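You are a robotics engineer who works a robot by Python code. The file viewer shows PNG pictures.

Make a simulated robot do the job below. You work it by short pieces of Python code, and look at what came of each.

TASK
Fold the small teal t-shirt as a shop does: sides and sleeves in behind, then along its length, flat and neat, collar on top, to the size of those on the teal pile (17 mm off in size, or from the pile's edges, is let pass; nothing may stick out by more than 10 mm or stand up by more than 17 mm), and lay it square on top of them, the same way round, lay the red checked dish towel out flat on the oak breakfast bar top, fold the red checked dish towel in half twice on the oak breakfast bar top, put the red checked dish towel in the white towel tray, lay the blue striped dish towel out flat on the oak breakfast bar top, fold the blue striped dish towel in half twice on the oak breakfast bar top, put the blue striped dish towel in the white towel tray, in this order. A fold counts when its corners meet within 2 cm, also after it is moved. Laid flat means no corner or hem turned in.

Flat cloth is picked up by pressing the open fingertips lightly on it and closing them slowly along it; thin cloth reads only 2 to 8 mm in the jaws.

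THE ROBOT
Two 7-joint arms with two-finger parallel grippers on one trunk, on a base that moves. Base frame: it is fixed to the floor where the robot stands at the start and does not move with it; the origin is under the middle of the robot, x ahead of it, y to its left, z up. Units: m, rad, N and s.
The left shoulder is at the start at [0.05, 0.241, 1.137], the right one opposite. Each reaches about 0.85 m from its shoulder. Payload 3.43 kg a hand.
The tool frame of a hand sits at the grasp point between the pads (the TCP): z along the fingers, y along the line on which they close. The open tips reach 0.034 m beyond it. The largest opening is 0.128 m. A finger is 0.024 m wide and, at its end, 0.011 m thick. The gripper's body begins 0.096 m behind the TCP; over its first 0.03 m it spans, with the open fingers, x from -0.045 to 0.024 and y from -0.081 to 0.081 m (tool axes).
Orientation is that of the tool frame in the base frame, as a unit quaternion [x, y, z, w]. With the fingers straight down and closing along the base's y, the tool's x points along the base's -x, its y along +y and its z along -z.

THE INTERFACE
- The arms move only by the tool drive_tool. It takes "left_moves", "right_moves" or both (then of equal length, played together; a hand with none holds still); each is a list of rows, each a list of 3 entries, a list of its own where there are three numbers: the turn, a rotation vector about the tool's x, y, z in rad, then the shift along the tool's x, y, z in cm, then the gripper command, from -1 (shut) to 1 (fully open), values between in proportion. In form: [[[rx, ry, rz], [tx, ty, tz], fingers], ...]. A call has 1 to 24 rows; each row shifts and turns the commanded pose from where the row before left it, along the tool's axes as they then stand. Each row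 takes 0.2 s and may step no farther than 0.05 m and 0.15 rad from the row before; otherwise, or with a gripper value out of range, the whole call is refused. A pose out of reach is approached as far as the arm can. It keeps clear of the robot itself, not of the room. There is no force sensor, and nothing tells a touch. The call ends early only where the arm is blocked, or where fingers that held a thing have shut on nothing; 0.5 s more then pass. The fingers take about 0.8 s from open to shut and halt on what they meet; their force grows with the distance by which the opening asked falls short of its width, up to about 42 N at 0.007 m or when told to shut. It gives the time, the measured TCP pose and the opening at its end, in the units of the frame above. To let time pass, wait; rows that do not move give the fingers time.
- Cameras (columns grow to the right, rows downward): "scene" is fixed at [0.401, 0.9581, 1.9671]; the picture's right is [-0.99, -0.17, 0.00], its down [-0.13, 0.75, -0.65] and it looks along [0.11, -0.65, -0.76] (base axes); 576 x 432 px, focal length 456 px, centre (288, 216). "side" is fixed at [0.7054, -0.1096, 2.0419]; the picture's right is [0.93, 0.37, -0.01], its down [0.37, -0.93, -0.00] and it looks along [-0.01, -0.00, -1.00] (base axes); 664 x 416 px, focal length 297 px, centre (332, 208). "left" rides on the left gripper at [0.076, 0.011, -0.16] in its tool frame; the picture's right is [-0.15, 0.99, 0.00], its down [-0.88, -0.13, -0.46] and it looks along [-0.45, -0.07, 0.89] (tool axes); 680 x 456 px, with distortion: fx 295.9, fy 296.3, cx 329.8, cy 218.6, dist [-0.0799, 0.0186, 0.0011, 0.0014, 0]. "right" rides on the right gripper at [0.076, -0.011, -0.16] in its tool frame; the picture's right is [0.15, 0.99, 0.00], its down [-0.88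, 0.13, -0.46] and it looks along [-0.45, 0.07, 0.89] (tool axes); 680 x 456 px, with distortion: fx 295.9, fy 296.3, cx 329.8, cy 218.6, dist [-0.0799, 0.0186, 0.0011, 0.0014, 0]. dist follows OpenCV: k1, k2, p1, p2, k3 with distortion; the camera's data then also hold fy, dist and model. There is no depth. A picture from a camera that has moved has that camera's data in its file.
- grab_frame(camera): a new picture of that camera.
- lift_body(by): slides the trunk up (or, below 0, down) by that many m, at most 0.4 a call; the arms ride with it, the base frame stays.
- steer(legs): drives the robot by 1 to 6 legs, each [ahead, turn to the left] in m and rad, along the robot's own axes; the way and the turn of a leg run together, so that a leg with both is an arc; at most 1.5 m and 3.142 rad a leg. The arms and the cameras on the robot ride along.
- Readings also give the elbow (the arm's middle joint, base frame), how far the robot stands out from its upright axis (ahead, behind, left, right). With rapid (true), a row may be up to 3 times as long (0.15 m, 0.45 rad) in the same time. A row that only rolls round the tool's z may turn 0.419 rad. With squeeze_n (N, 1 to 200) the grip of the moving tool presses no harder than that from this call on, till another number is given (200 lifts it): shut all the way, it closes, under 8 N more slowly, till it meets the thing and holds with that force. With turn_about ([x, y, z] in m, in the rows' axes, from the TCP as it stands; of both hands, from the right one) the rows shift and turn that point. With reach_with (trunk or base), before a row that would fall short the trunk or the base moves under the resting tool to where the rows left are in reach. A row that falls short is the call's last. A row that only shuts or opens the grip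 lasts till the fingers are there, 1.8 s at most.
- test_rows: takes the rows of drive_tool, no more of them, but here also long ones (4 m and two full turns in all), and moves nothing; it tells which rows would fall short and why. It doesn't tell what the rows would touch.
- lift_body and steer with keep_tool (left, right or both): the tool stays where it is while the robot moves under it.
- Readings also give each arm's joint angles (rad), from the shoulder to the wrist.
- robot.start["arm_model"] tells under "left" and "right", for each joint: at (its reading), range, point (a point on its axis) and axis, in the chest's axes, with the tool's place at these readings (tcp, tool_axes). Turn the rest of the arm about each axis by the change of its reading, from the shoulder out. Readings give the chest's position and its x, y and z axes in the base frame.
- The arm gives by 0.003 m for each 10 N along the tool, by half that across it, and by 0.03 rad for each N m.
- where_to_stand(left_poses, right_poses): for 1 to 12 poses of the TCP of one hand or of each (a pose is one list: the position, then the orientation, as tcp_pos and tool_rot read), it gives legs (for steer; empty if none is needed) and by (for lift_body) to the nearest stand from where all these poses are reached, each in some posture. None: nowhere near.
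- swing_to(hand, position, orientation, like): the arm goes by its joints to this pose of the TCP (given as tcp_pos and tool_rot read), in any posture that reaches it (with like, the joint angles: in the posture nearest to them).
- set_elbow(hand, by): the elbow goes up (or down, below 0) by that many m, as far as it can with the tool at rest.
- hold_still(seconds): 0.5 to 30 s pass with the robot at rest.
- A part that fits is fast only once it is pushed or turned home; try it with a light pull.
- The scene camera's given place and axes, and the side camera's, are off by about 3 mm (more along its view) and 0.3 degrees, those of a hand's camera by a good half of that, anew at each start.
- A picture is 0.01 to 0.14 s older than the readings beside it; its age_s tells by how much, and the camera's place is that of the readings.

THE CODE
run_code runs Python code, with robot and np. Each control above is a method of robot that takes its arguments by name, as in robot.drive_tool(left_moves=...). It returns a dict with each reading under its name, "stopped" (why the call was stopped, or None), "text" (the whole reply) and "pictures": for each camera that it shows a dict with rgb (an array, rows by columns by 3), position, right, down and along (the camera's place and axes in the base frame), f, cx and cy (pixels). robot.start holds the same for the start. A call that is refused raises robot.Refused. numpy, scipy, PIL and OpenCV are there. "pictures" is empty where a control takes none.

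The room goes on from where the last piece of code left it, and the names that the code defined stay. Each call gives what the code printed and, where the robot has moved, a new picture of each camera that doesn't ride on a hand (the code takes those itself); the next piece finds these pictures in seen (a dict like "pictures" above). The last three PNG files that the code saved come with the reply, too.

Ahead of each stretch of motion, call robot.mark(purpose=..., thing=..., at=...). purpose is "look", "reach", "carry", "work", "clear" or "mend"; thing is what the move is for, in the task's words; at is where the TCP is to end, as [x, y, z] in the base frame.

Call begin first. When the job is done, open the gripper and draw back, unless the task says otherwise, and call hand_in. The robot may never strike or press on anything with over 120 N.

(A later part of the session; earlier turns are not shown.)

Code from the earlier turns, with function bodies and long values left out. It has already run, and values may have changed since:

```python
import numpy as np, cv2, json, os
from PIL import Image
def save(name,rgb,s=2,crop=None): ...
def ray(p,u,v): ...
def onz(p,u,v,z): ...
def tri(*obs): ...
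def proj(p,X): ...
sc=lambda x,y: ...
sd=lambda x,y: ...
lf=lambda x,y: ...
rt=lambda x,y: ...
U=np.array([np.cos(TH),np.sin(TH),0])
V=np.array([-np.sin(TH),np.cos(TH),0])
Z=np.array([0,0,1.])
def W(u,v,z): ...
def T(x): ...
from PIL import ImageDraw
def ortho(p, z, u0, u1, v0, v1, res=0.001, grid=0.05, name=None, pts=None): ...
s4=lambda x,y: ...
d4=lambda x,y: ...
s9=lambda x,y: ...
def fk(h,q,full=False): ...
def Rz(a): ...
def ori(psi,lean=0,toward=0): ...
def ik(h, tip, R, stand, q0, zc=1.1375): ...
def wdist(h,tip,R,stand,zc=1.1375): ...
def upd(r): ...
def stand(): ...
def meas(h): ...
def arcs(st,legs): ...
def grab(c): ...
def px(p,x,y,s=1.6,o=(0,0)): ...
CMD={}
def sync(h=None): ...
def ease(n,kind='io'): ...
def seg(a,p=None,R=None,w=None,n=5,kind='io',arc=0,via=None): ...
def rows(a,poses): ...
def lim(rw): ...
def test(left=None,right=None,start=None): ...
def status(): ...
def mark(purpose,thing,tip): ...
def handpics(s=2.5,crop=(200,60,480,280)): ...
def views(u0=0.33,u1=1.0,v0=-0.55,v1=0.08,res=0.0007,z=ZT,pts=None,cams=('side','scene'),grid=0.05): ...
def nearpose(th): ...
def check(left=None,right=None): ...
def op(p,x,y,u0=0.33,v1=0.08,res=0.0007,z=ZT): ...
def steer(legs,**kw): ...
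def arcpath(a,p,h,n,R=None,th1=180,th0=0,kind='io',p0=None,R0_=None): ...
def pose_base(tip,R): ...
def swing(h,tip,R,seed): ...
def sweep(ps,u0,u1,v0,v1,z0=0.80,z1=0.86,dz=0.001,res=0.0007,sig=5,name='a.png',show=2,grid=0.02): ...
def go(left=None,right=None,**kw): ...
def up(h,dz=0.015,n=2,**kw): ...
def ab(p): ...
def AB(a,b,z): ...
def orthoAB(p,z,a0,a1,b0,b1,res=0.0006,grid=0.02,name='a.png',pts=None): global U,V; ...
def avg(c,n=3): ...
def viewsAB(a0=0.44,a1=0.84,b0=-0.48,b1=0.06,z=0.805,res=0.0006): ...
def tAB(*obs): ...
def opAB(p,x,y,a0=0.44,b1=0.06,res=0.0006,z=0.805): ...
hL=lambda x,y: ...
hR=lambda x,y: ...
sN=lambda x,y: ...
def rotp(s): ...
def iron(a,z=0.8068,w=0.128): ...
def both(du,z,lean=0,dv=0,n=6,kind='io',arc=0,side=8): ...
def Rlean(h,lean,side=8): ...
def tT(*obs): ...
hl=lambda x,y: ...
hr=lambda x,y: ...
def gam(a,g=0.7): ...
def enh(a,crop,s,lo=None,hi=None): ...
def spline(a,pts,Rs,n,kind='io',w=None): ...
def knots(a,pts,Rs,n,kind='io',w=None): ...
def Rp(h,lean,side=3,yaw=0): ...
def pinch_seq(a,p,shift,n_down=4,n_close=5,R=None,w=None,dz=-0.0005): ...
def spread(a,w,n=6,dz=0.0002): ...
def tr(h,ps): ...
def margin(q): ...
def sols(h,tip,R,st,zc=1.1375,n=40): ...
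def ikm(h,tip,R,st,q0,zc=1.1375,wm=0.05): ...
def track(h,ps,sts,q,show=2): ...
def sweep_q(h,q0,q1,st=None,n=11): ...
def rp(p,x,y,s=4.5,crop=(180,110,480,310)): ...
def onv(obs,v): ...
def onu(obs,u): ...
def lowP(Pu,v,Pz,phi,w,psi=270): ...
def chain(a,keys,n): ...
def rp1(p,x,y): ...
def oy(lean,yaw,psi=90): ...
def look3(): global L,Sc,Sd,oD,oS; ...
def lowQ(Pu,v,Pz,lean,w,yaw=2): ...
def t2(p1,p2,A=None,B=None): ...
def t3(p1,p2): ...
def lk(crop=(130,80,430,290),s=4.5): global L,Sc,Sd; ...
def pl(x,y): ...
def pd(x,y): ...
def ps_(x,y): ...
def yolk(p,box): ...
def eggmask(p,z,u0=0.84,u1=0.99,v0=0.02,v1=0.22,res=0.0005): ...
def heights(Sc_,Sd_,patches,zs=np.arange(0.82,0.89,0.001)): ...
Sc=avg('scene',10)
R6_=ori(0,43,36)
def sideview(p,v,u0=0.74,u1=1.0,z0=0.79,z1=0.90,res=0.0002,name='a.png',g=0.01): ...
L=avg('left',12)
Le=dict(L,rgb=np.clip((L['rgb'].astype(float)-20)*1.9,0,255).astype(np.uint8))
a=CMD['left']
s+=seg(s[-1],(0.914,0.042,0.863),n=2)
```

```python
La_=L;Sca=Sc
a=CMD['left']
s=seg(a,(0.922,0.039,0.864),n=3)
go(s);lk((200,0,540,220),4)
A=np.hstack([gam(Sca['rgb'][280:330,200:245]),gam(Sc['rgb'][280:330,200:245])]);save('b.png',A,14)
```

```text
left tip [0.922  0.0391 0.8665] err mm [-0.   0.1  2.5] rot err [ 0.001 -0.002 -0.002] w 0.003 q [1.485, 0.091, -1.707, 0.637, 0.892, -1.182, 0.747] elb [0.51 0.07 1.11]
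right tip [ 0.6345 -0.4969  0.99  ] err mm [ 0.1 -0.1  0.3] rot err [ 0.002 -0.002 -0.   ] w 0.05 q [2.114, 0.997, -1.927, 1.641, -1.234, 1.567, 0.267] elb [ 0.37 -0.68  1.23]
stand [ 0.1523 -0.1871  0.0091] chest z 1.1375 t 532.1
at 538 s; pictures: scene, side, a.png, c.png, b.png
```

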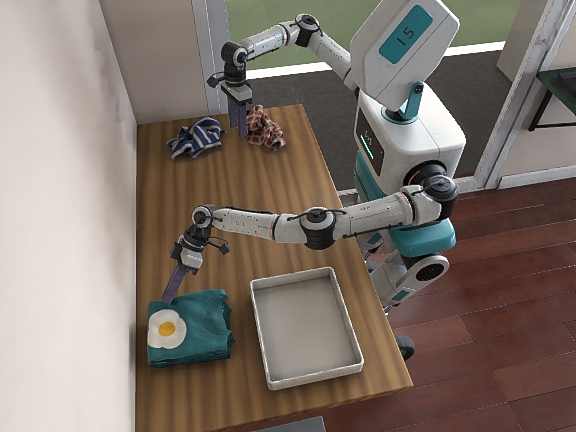

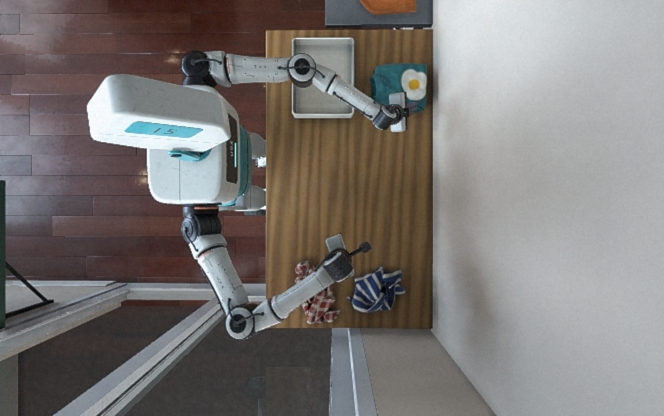

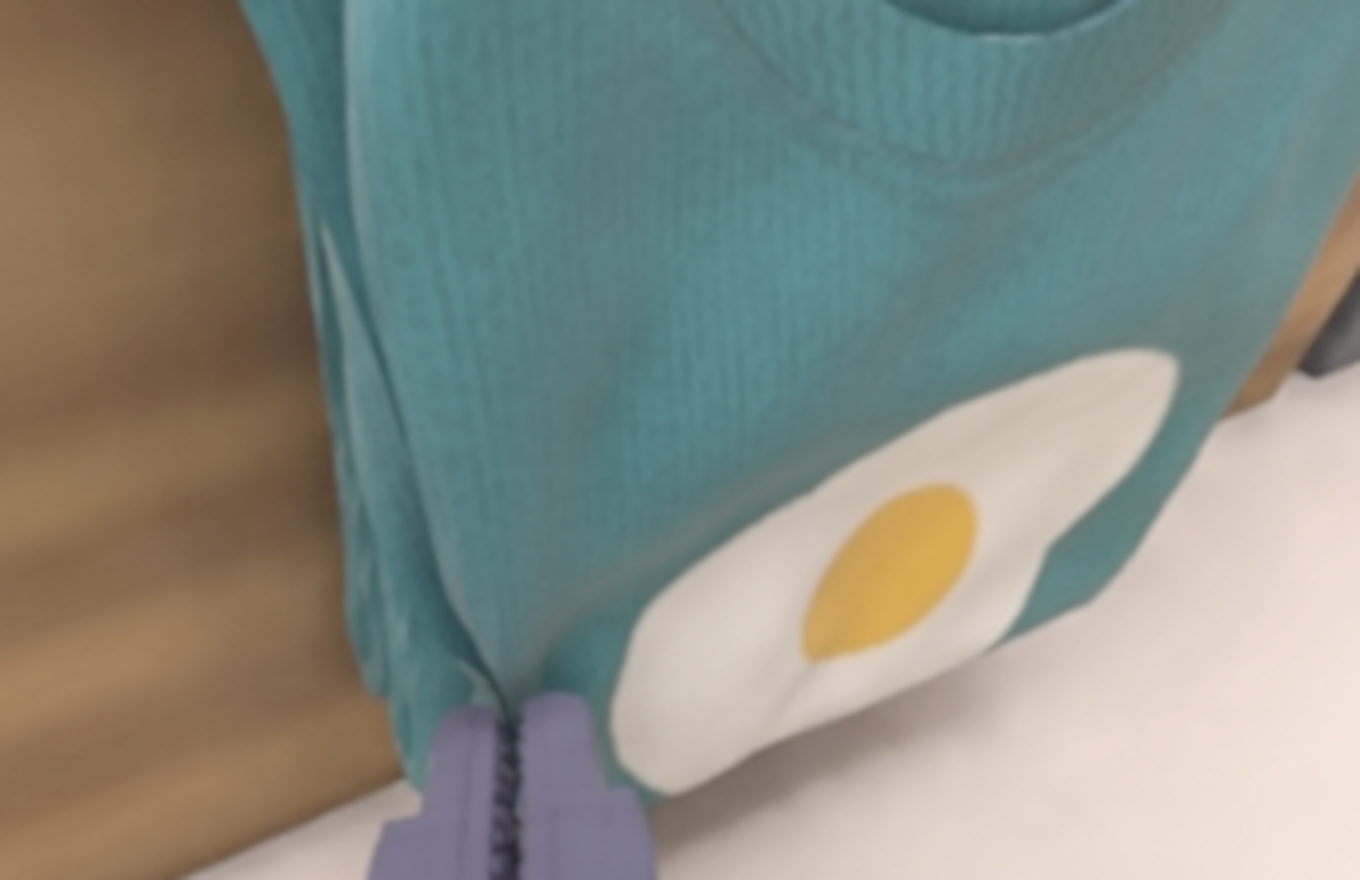

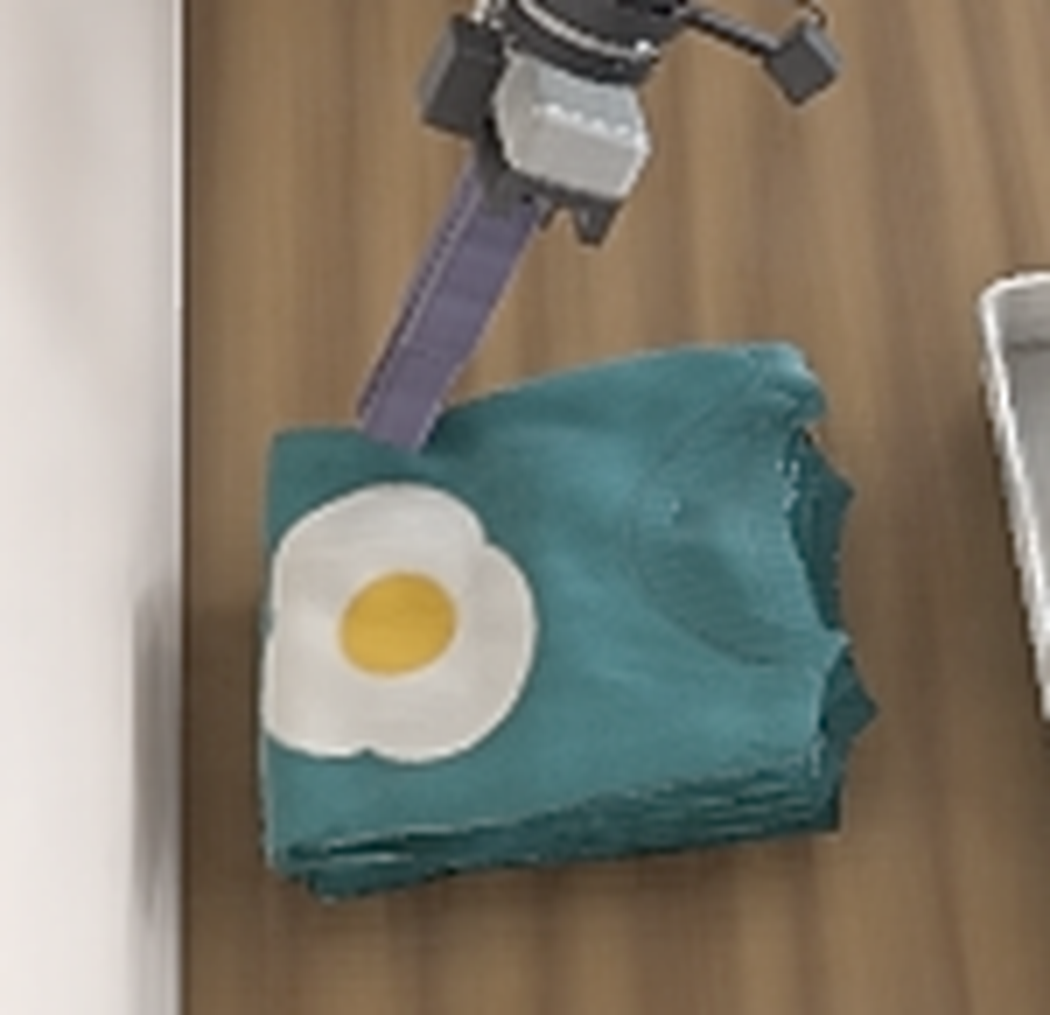

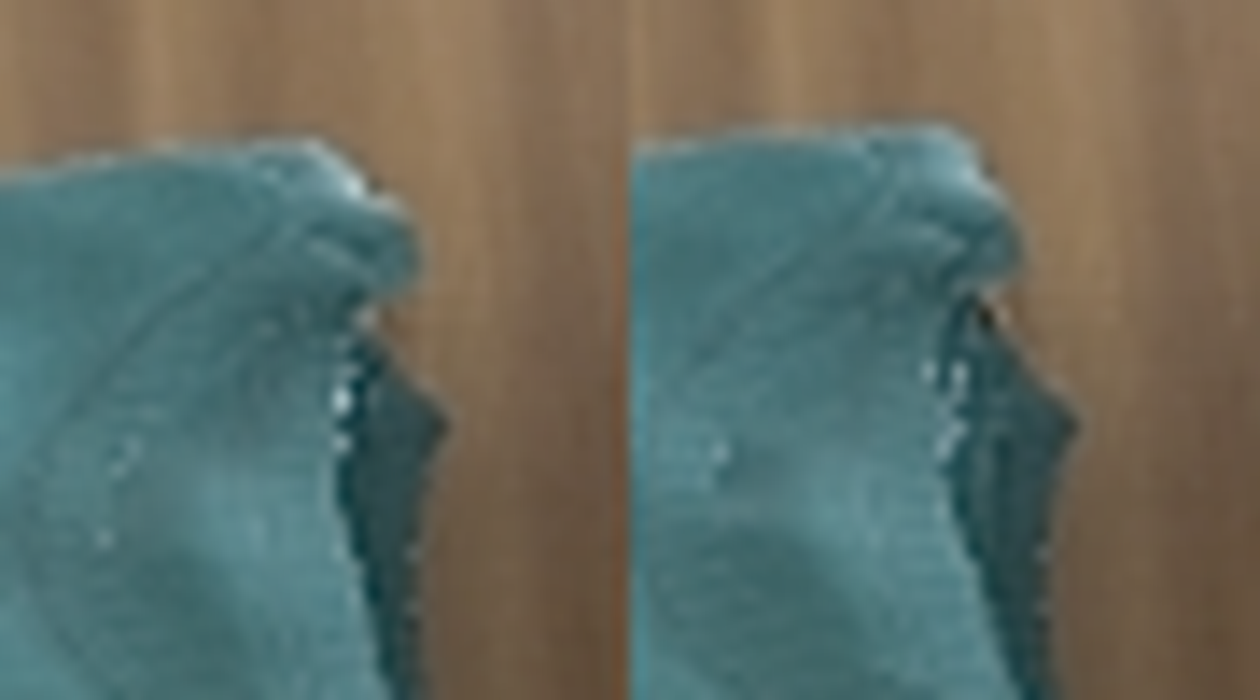

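```python
a=CMD['left']
s=spline(a,[(0.928,0.043,0.863),(0.929,0.044,0.857)],[R6_,R6_],3)
s+=seg(s[-1],(0.931,0.034,0.854),w=0.024,n=4,kind='l')
mark('reach','shoulder of the teal t-shirt',(0.79,0.04,0.92))
s+=spline(s[-1],[(0.922,0.018,0.872),(0.87,0.015,0.91),(0.785,0.03,0.925)],[R6_,ori(0,32,25),ori(0,14,0)],10,w=[0.03,0.05,0.07])
go(s);lk((220,20,560,260),4)
ortho(dict(L,rgb=gam(L['rgb'])),0.86,0.70,1.02,-0.03,0.26,0.0003,0.02,name='a.png')
```

```text
left tip [0.7844 0.03   0.9271] err mm [-0.6 -0.   2.1] rot err [-0.001 -0.005 -0.002] w 0.0699 q [1.583, 0.539, -1.415, 1.22, 1.374, -1.529, 0.658] elb [0.47 0.2  1.14]
right tip [ 0.6346 -0.4968  0.99  ] err mm [0.2 0.  0.3] rot err [ 0.002 -0.002 -0.   ] w 0.05 q [2.114, 0.997, -1.925, 1.641, -1.234, 1.569, 0.267] elb [ 0.37 -0.68  1.23]
stand [ 0.1523 -0.1871  0.0091] chest z 1.1371 t 542.6
at 543 s; pictures: scene, side, c.png, b.png, a.png
```

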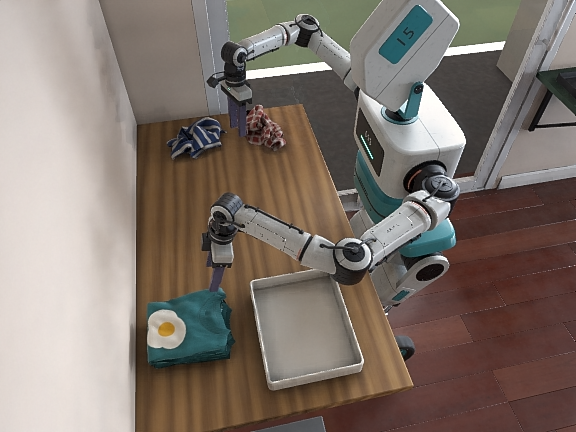

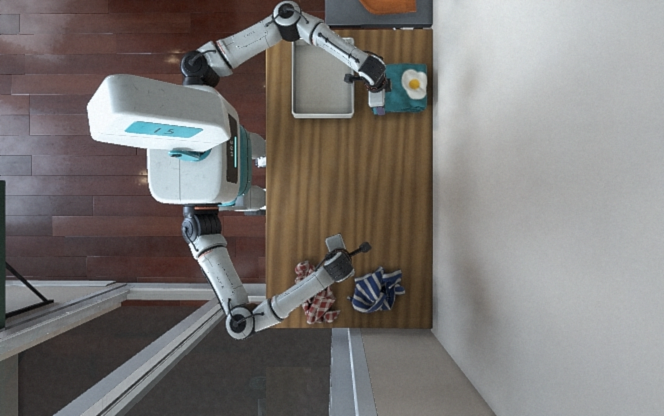

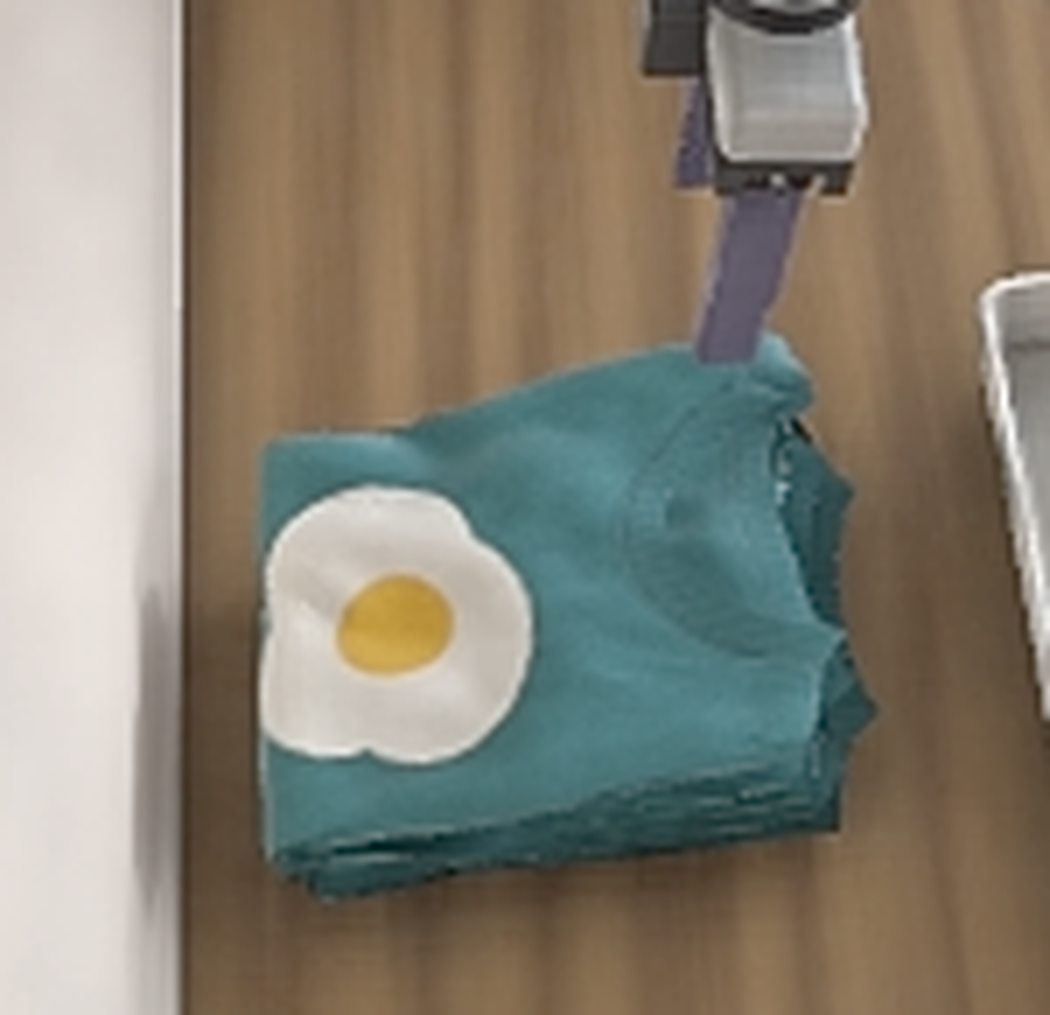

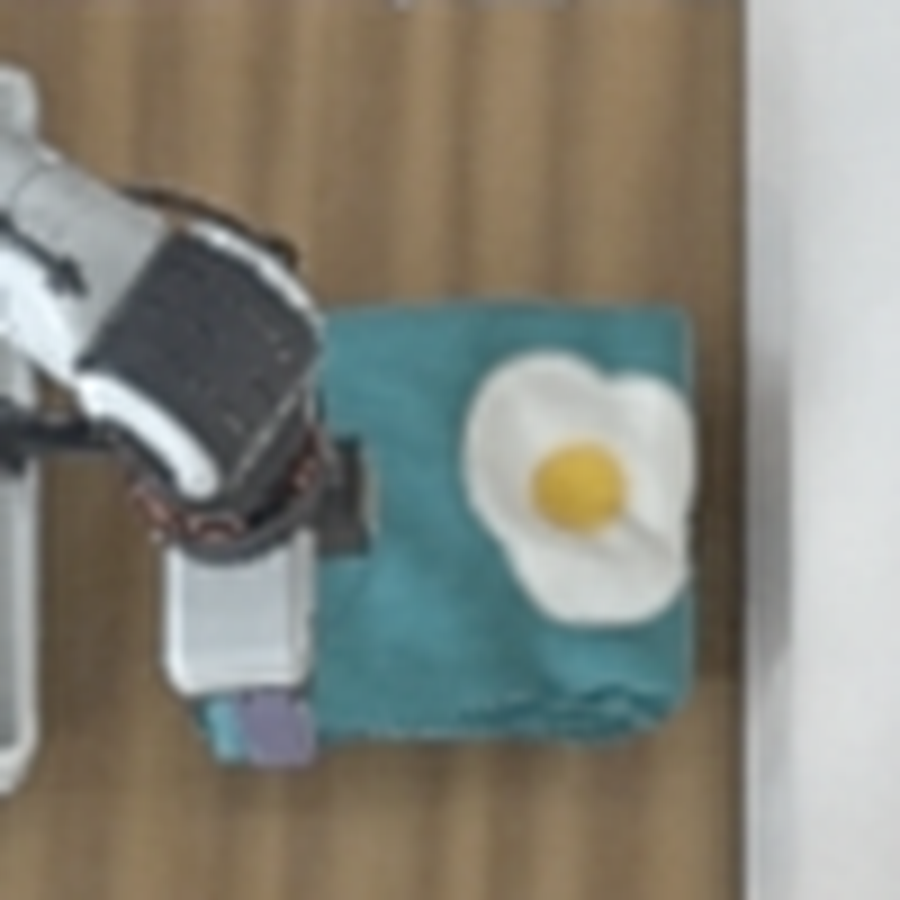

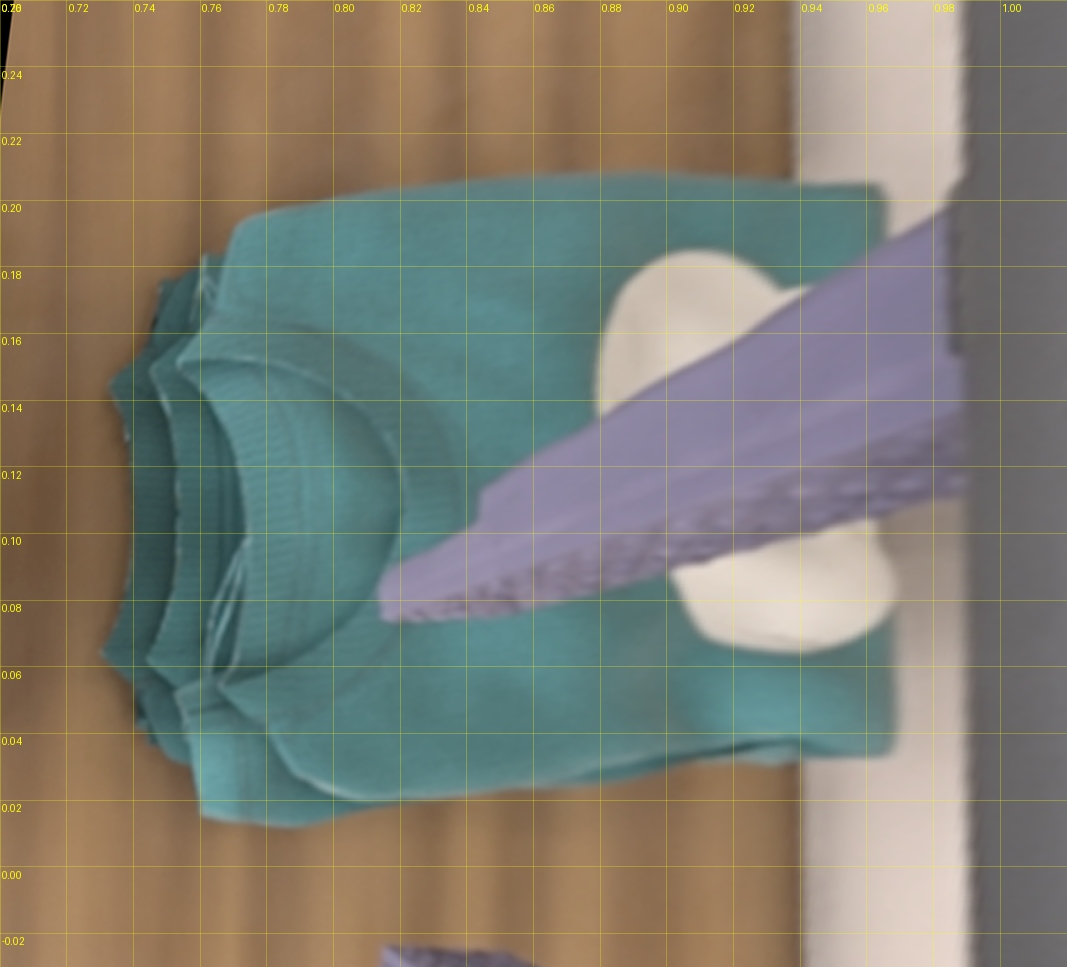

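```python
L0=L
a=CMD['left']
mark('reach','shoulder and hem corner of the teal t-shirt',(0.772,0.185,0.875))
s=spline(a,[(0.775,0.12,0.91),(0.770,0.186,0.877)],[ori(0,8,320),ori(0,10,270)],8,w=[0.04,0.032])
go(s);lk((130,60,430,270),4.5)
save('b.png',gam(L0['rgb']),4,(220,20,560,260))
```

```text
left tip [0.7696 0.1868 0.8784] err mm [-0.4  0.8  1.4] rot err [ 0.002 -0.006 -0.003] w 0.031 q [1.525, 0.565, -1.353, 0.559, 1.56, -1.637, -0.017] elb [0.47 0.21 1.13]
right tip [ 0.6346 -0.4969  0.99  ] err mm [ 0.2 -0.1  0.3] rot err [0. 0. 0.] w 0.05 q [2.115, 0.997, -1.925, 1.639, -1.232, 1.573, 0.267] elb [ 0.37 -0.68  1.23]
stand [ 0.1523 -0.1871  0.0091] chest z 1.1358 t 544.9
at 545 s; pictures: scene, side, a.png, c.png, b.png
```

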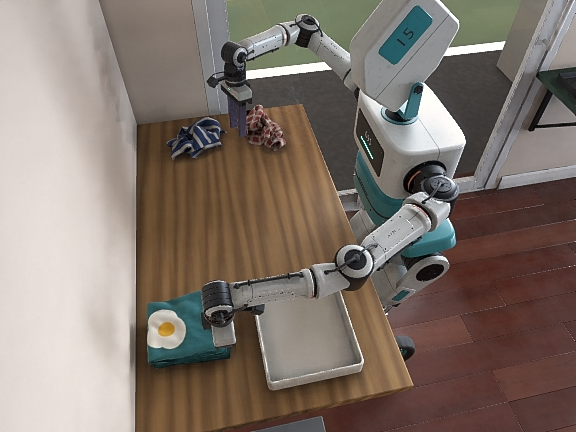

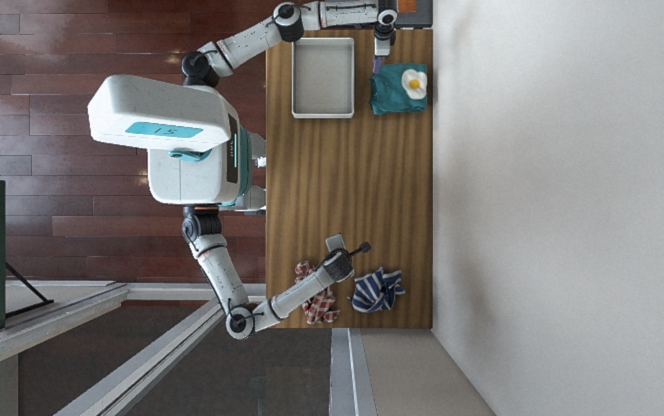

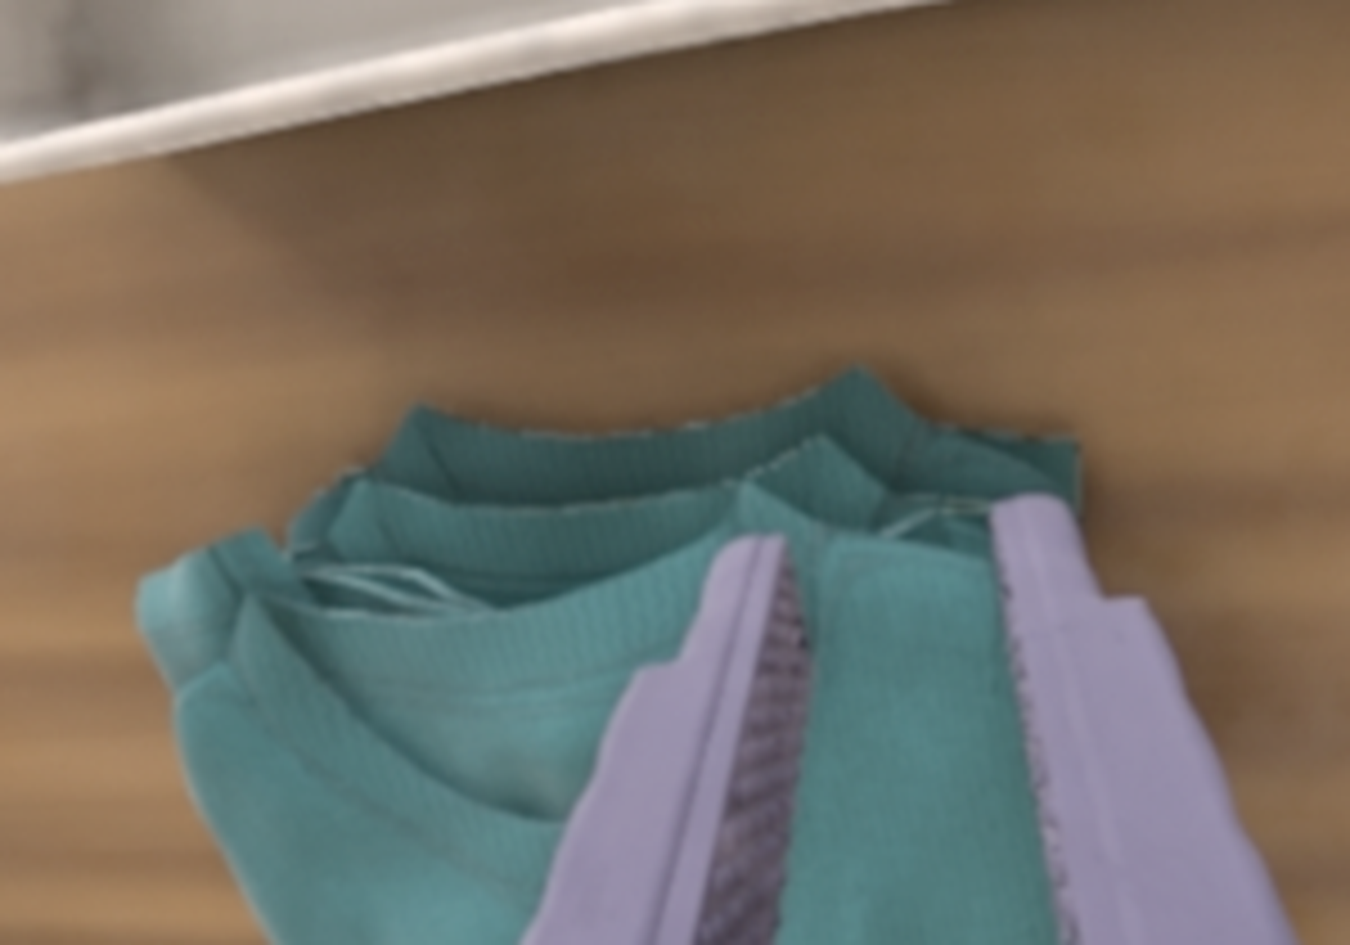

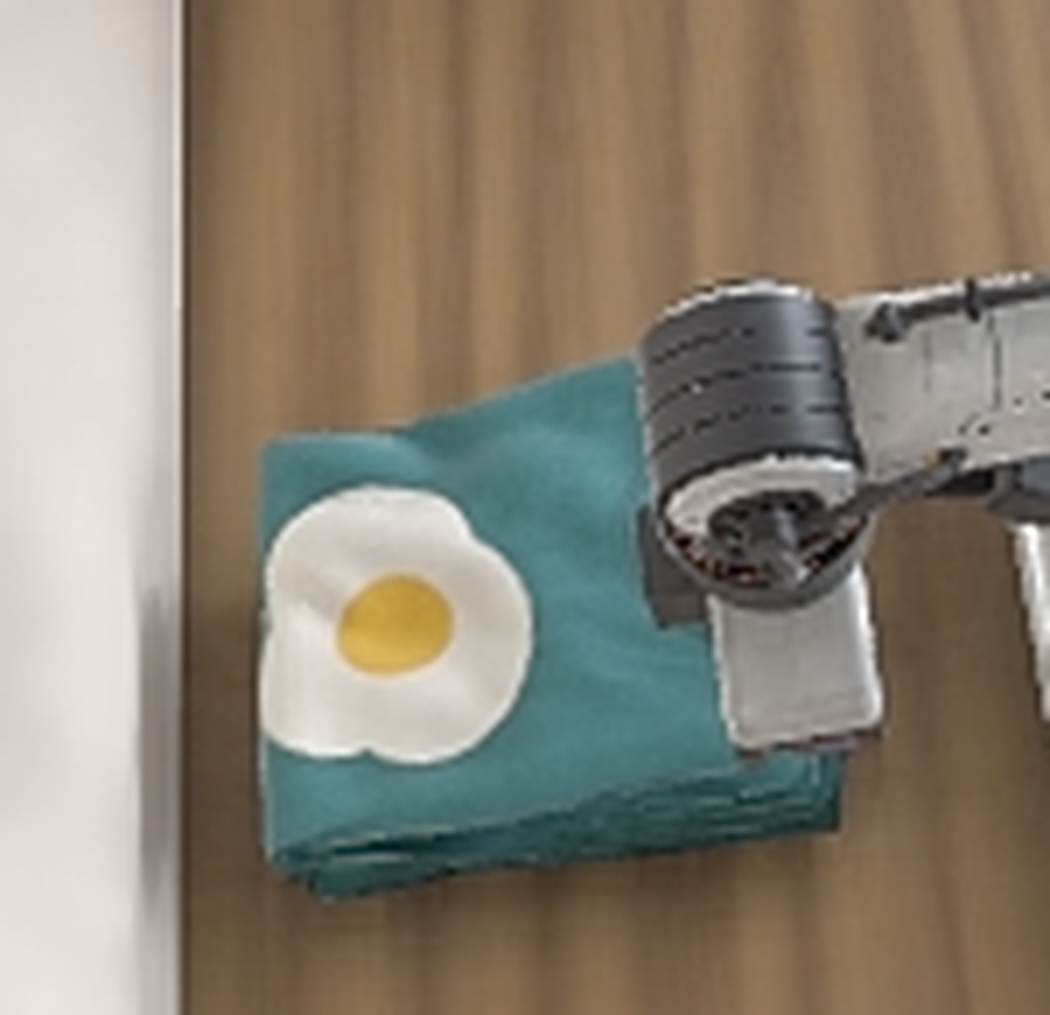

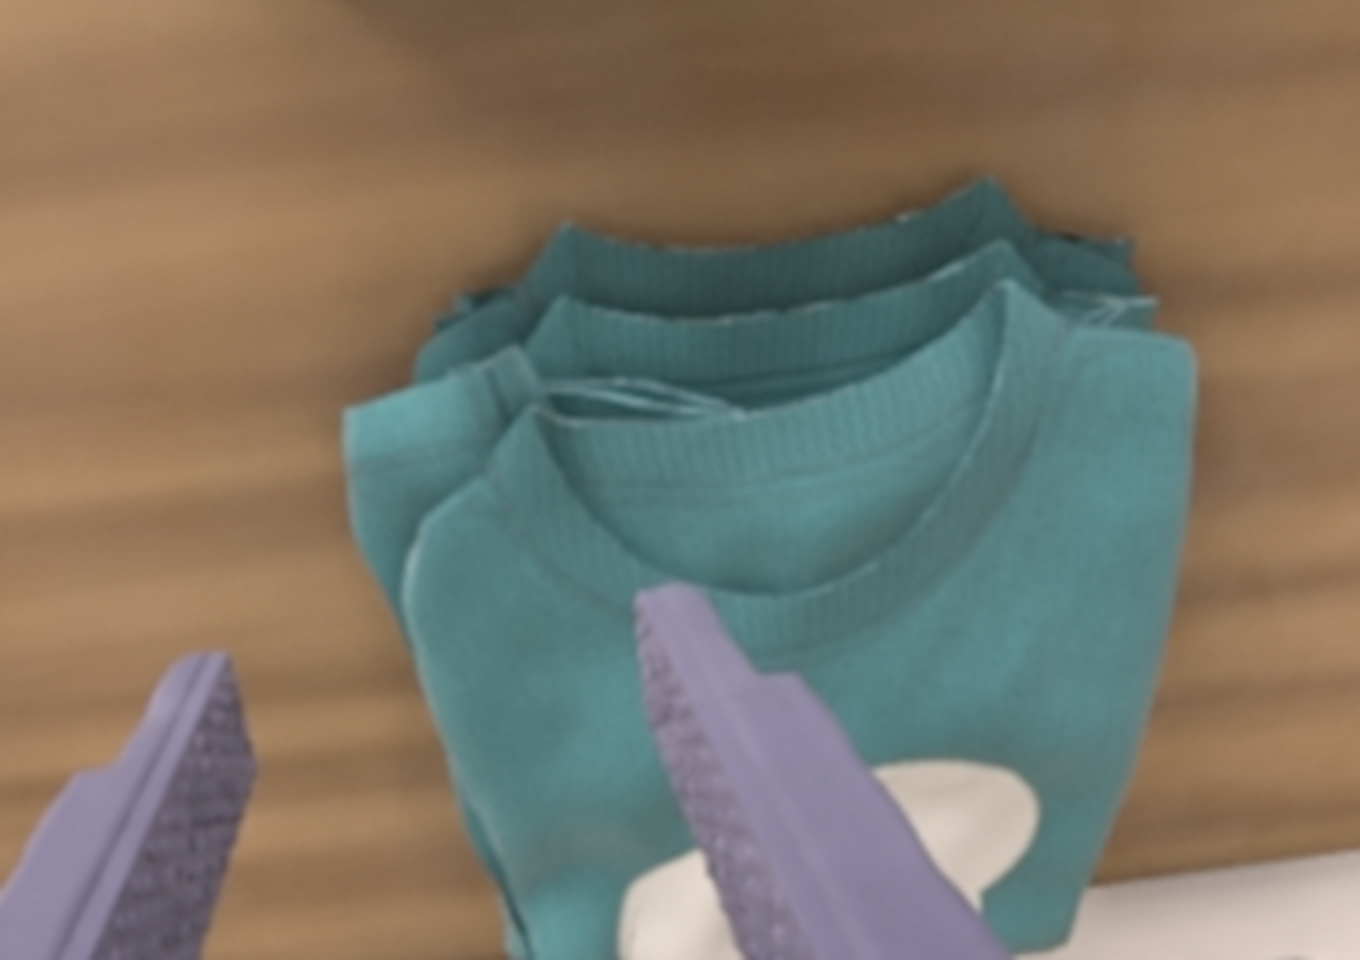

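```python
def t3(p1,p2): return tT(px(L0,*p1,4,(220,20)),px(L,*p2,4.5,(130,60)))
print('upper collar tip -v',t3((566,295),(358,483)))
print('upper collar tip +v',t3((1003,240),(820,434)))
print('my collar tip +v',t3((1008,282),(741,480)))
print('my collar tip -v',t3((535,405),(250,592)))
print('my hem corner +v',t3((1122,302),(932,510)))
print('hem corner -v',t3((344,411),(139,580)))
print('flap',t3((517,345),(257,528)))
print('shoulder -v',t3((422,522),(176,695)))
print('sh +v',T(onz(*px(L0,1192,348,4,(220,20)),0.853)))
```

```text
upper collar tip -v (array([0.7552, 0.0656, 0.8309]), [0.0015, 0.0015])
upper collar tip +v (array([0.7568, 0.1639, 0.828 ]), [0.001, 0.001])
my collar tip +v (array([0.7571, 0.1552, 0.8524]), [0.0008, 0.0008])
my collar tip -v (array([0.7665, 0.0548, 0.8602]), [0.001, 0.001])
my hem corner +v (array([0.7686, 0.1862, 0.8427]), [0.001, 0.001])
hem corner -v (array([0.7682, 0.0134, 0.8428]), [0.0006, 0.0006])
flap (array([0.7573, 0.0529, 0.8495]), [0.001, 0.001])
shoulder -v (array([0.7882, 0.0275, 0.8606]), [0.0, 0.0])
sh +v [0.7755 0.1983 0.853 ]
at 545 s; pictures: none, as the robot has not moved
```

```python
a=CMD['left']
R2b=ori(0,15,290)
mark('work','shoulder and hem corner of the teal t-shirt',(0.779,0.192,0.852))
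s=spline(a,[(0.778,0.189,0.858),(0.780,0.188,0.8425)],[R2b,R2b],4,w=[0.032,0.031])
s+=seg(s[-1],(0.780,0.1755,0.8455),w=0.0,n=5,kind='l')
s+=[(s[-1][0]+[0,0,0.0003],R2b,0.0),(s[-1][0]+[0,0,0.0006],R2b,0.0)]
s+=spline(s[-1],[(0.780,0.179,0.853),(0.780,0.192,0.854)],[R2b,ori(0,11,295)],5)
go(s);lk((110,60,430,270),4.2)
```

```text
left tip [0.7799 0.1919 0.8559] err mm [-0.1 -0.1  1.9] rot err [ 0.002 -0.006 -0.004] w 0.0047 q [1.468, 0.641, -1.36, 0.684, 1.573, -1.51, 0.017] elb [0.46 0.23 1.12]
right tip [ 0.6346 -0.4969  0.99  ] err mm [ 0.2 -0.1  0.3] rot err [0. 0. 0.] w 0.05 q [2.112, 0.998, -1.925, 1.641, -1.236, 1.567, 0.267] elb [ 0.37 -0.68  1.23]
stand [ 0.1523 -0.1871  0.0091] chest z 1.1377 t 548.8
at 549 s; pictures: scene, side, a.png, c.png, b.png
```

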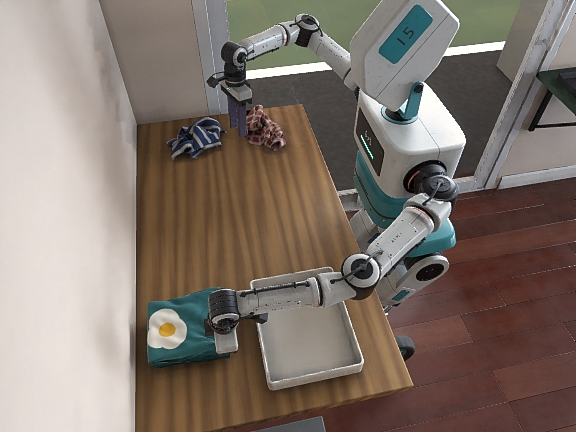

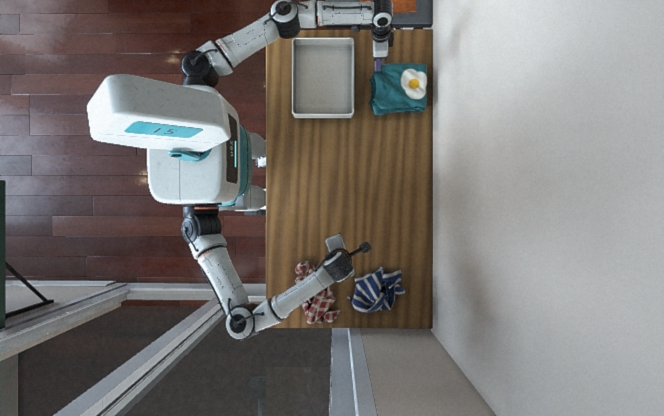

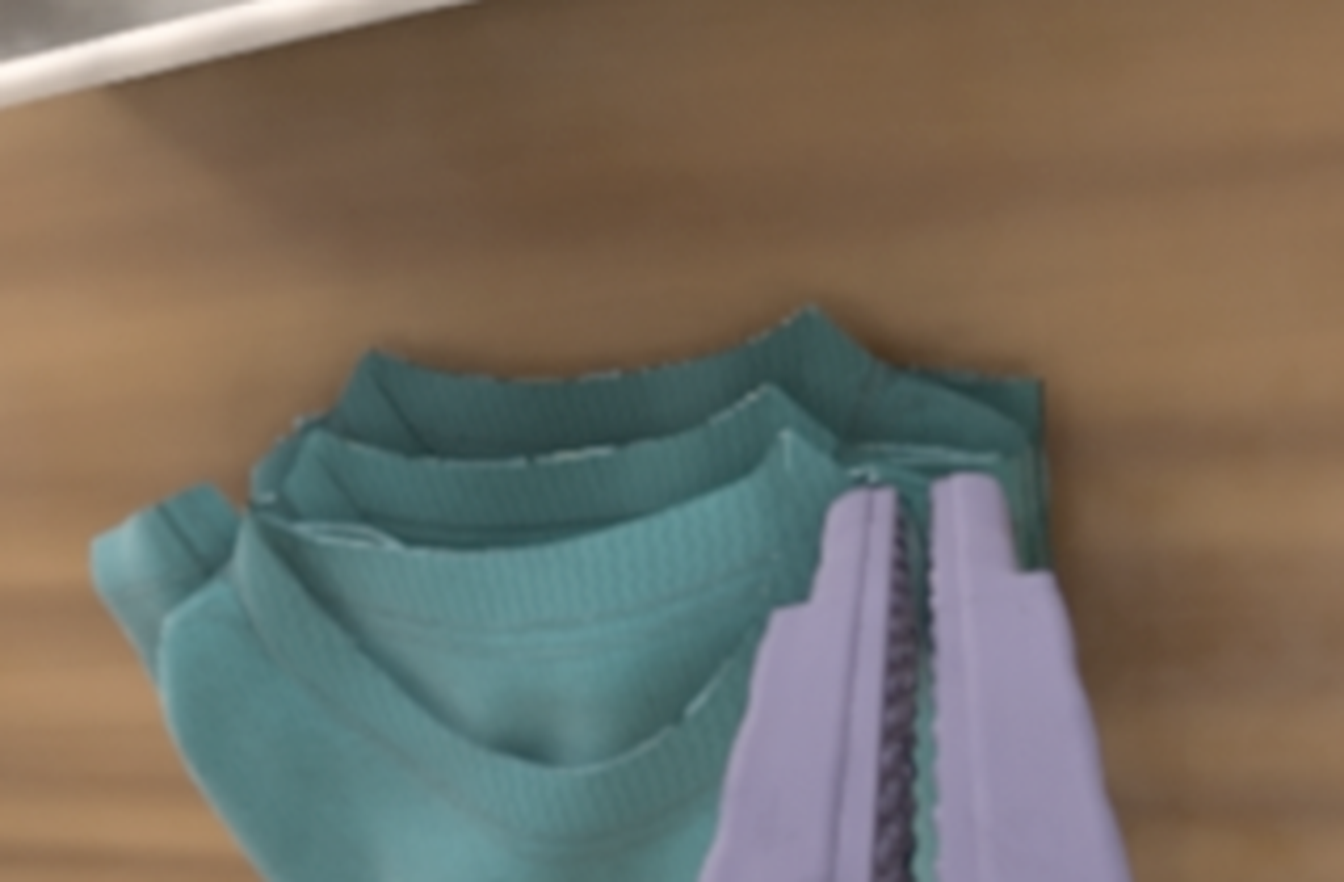

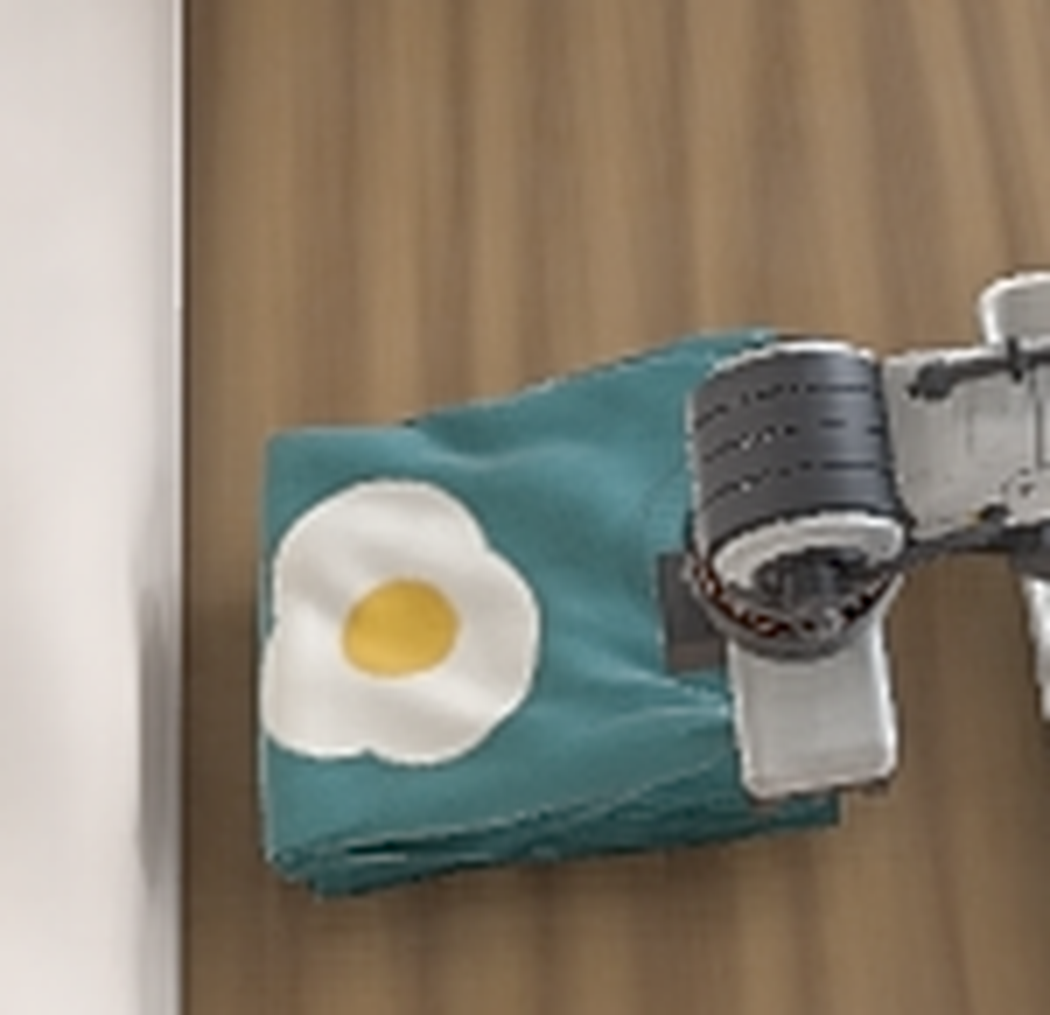

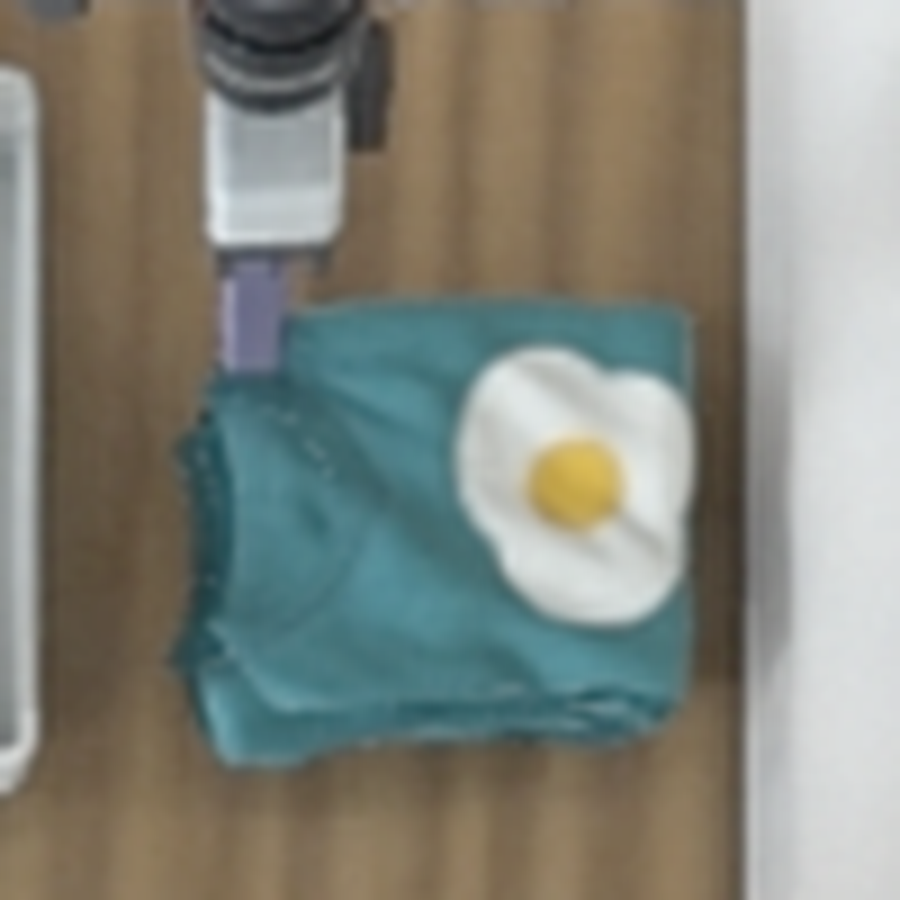

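```python
a=CMD['left']
mark('mend','shoulder and hem corner of the teal t-shirt',(0.765,0.182,0.875))
s=seg(a,(0.780,0.178,0.850),n=3)
s+=seg(s[-1],(0.780,0.188,0.848),w=0.022,n=3,kind='l')
R7_=ori(270,30,0)
s+=spline(s[-1],[(0.778,0.192,0.868),(0.765,0.187,0.89),(0.762,0.182,0.876)],[ori(0,11,300),ori(315,18,340),R7_],12,w=[0.028,0.03,0.03])
print(R7_.round(2))
go(s);lk((180,60,500,280),4)
```

```text
[[ 0.    0.87  0.5 ]
 [ 1.   -0.    0.  ]
 [ 0.    0.5  -0.87]]
left tip [0.7618 0.1823 0.8773] err mm [-0.2  0.3  1.3] rot err [ 0.001 -0.001 -0.001] w 0.0308 q [1.419, 1.079, -1.45, 1.63, 1.206, -1.115, -0.963] elb [0.36 0.32 1.12]
right tip [ 0.6346 -0.4969  0.9899] err mm [ 0.3 -0.   0.2] rot err [ 0.002 -0.002 -0.   ] w 0.05 q [2.112, 0.998, -1.927, 1.641, -1.236, 1.567, 0.267] elb [ 0.37 -0.68  1.23]
stand [ 0.1523 -0.1872  0.0091] chest z 1.1378 t 554.7
at 555 s; pictures: scene, side, a.png, c.png, b.png
```

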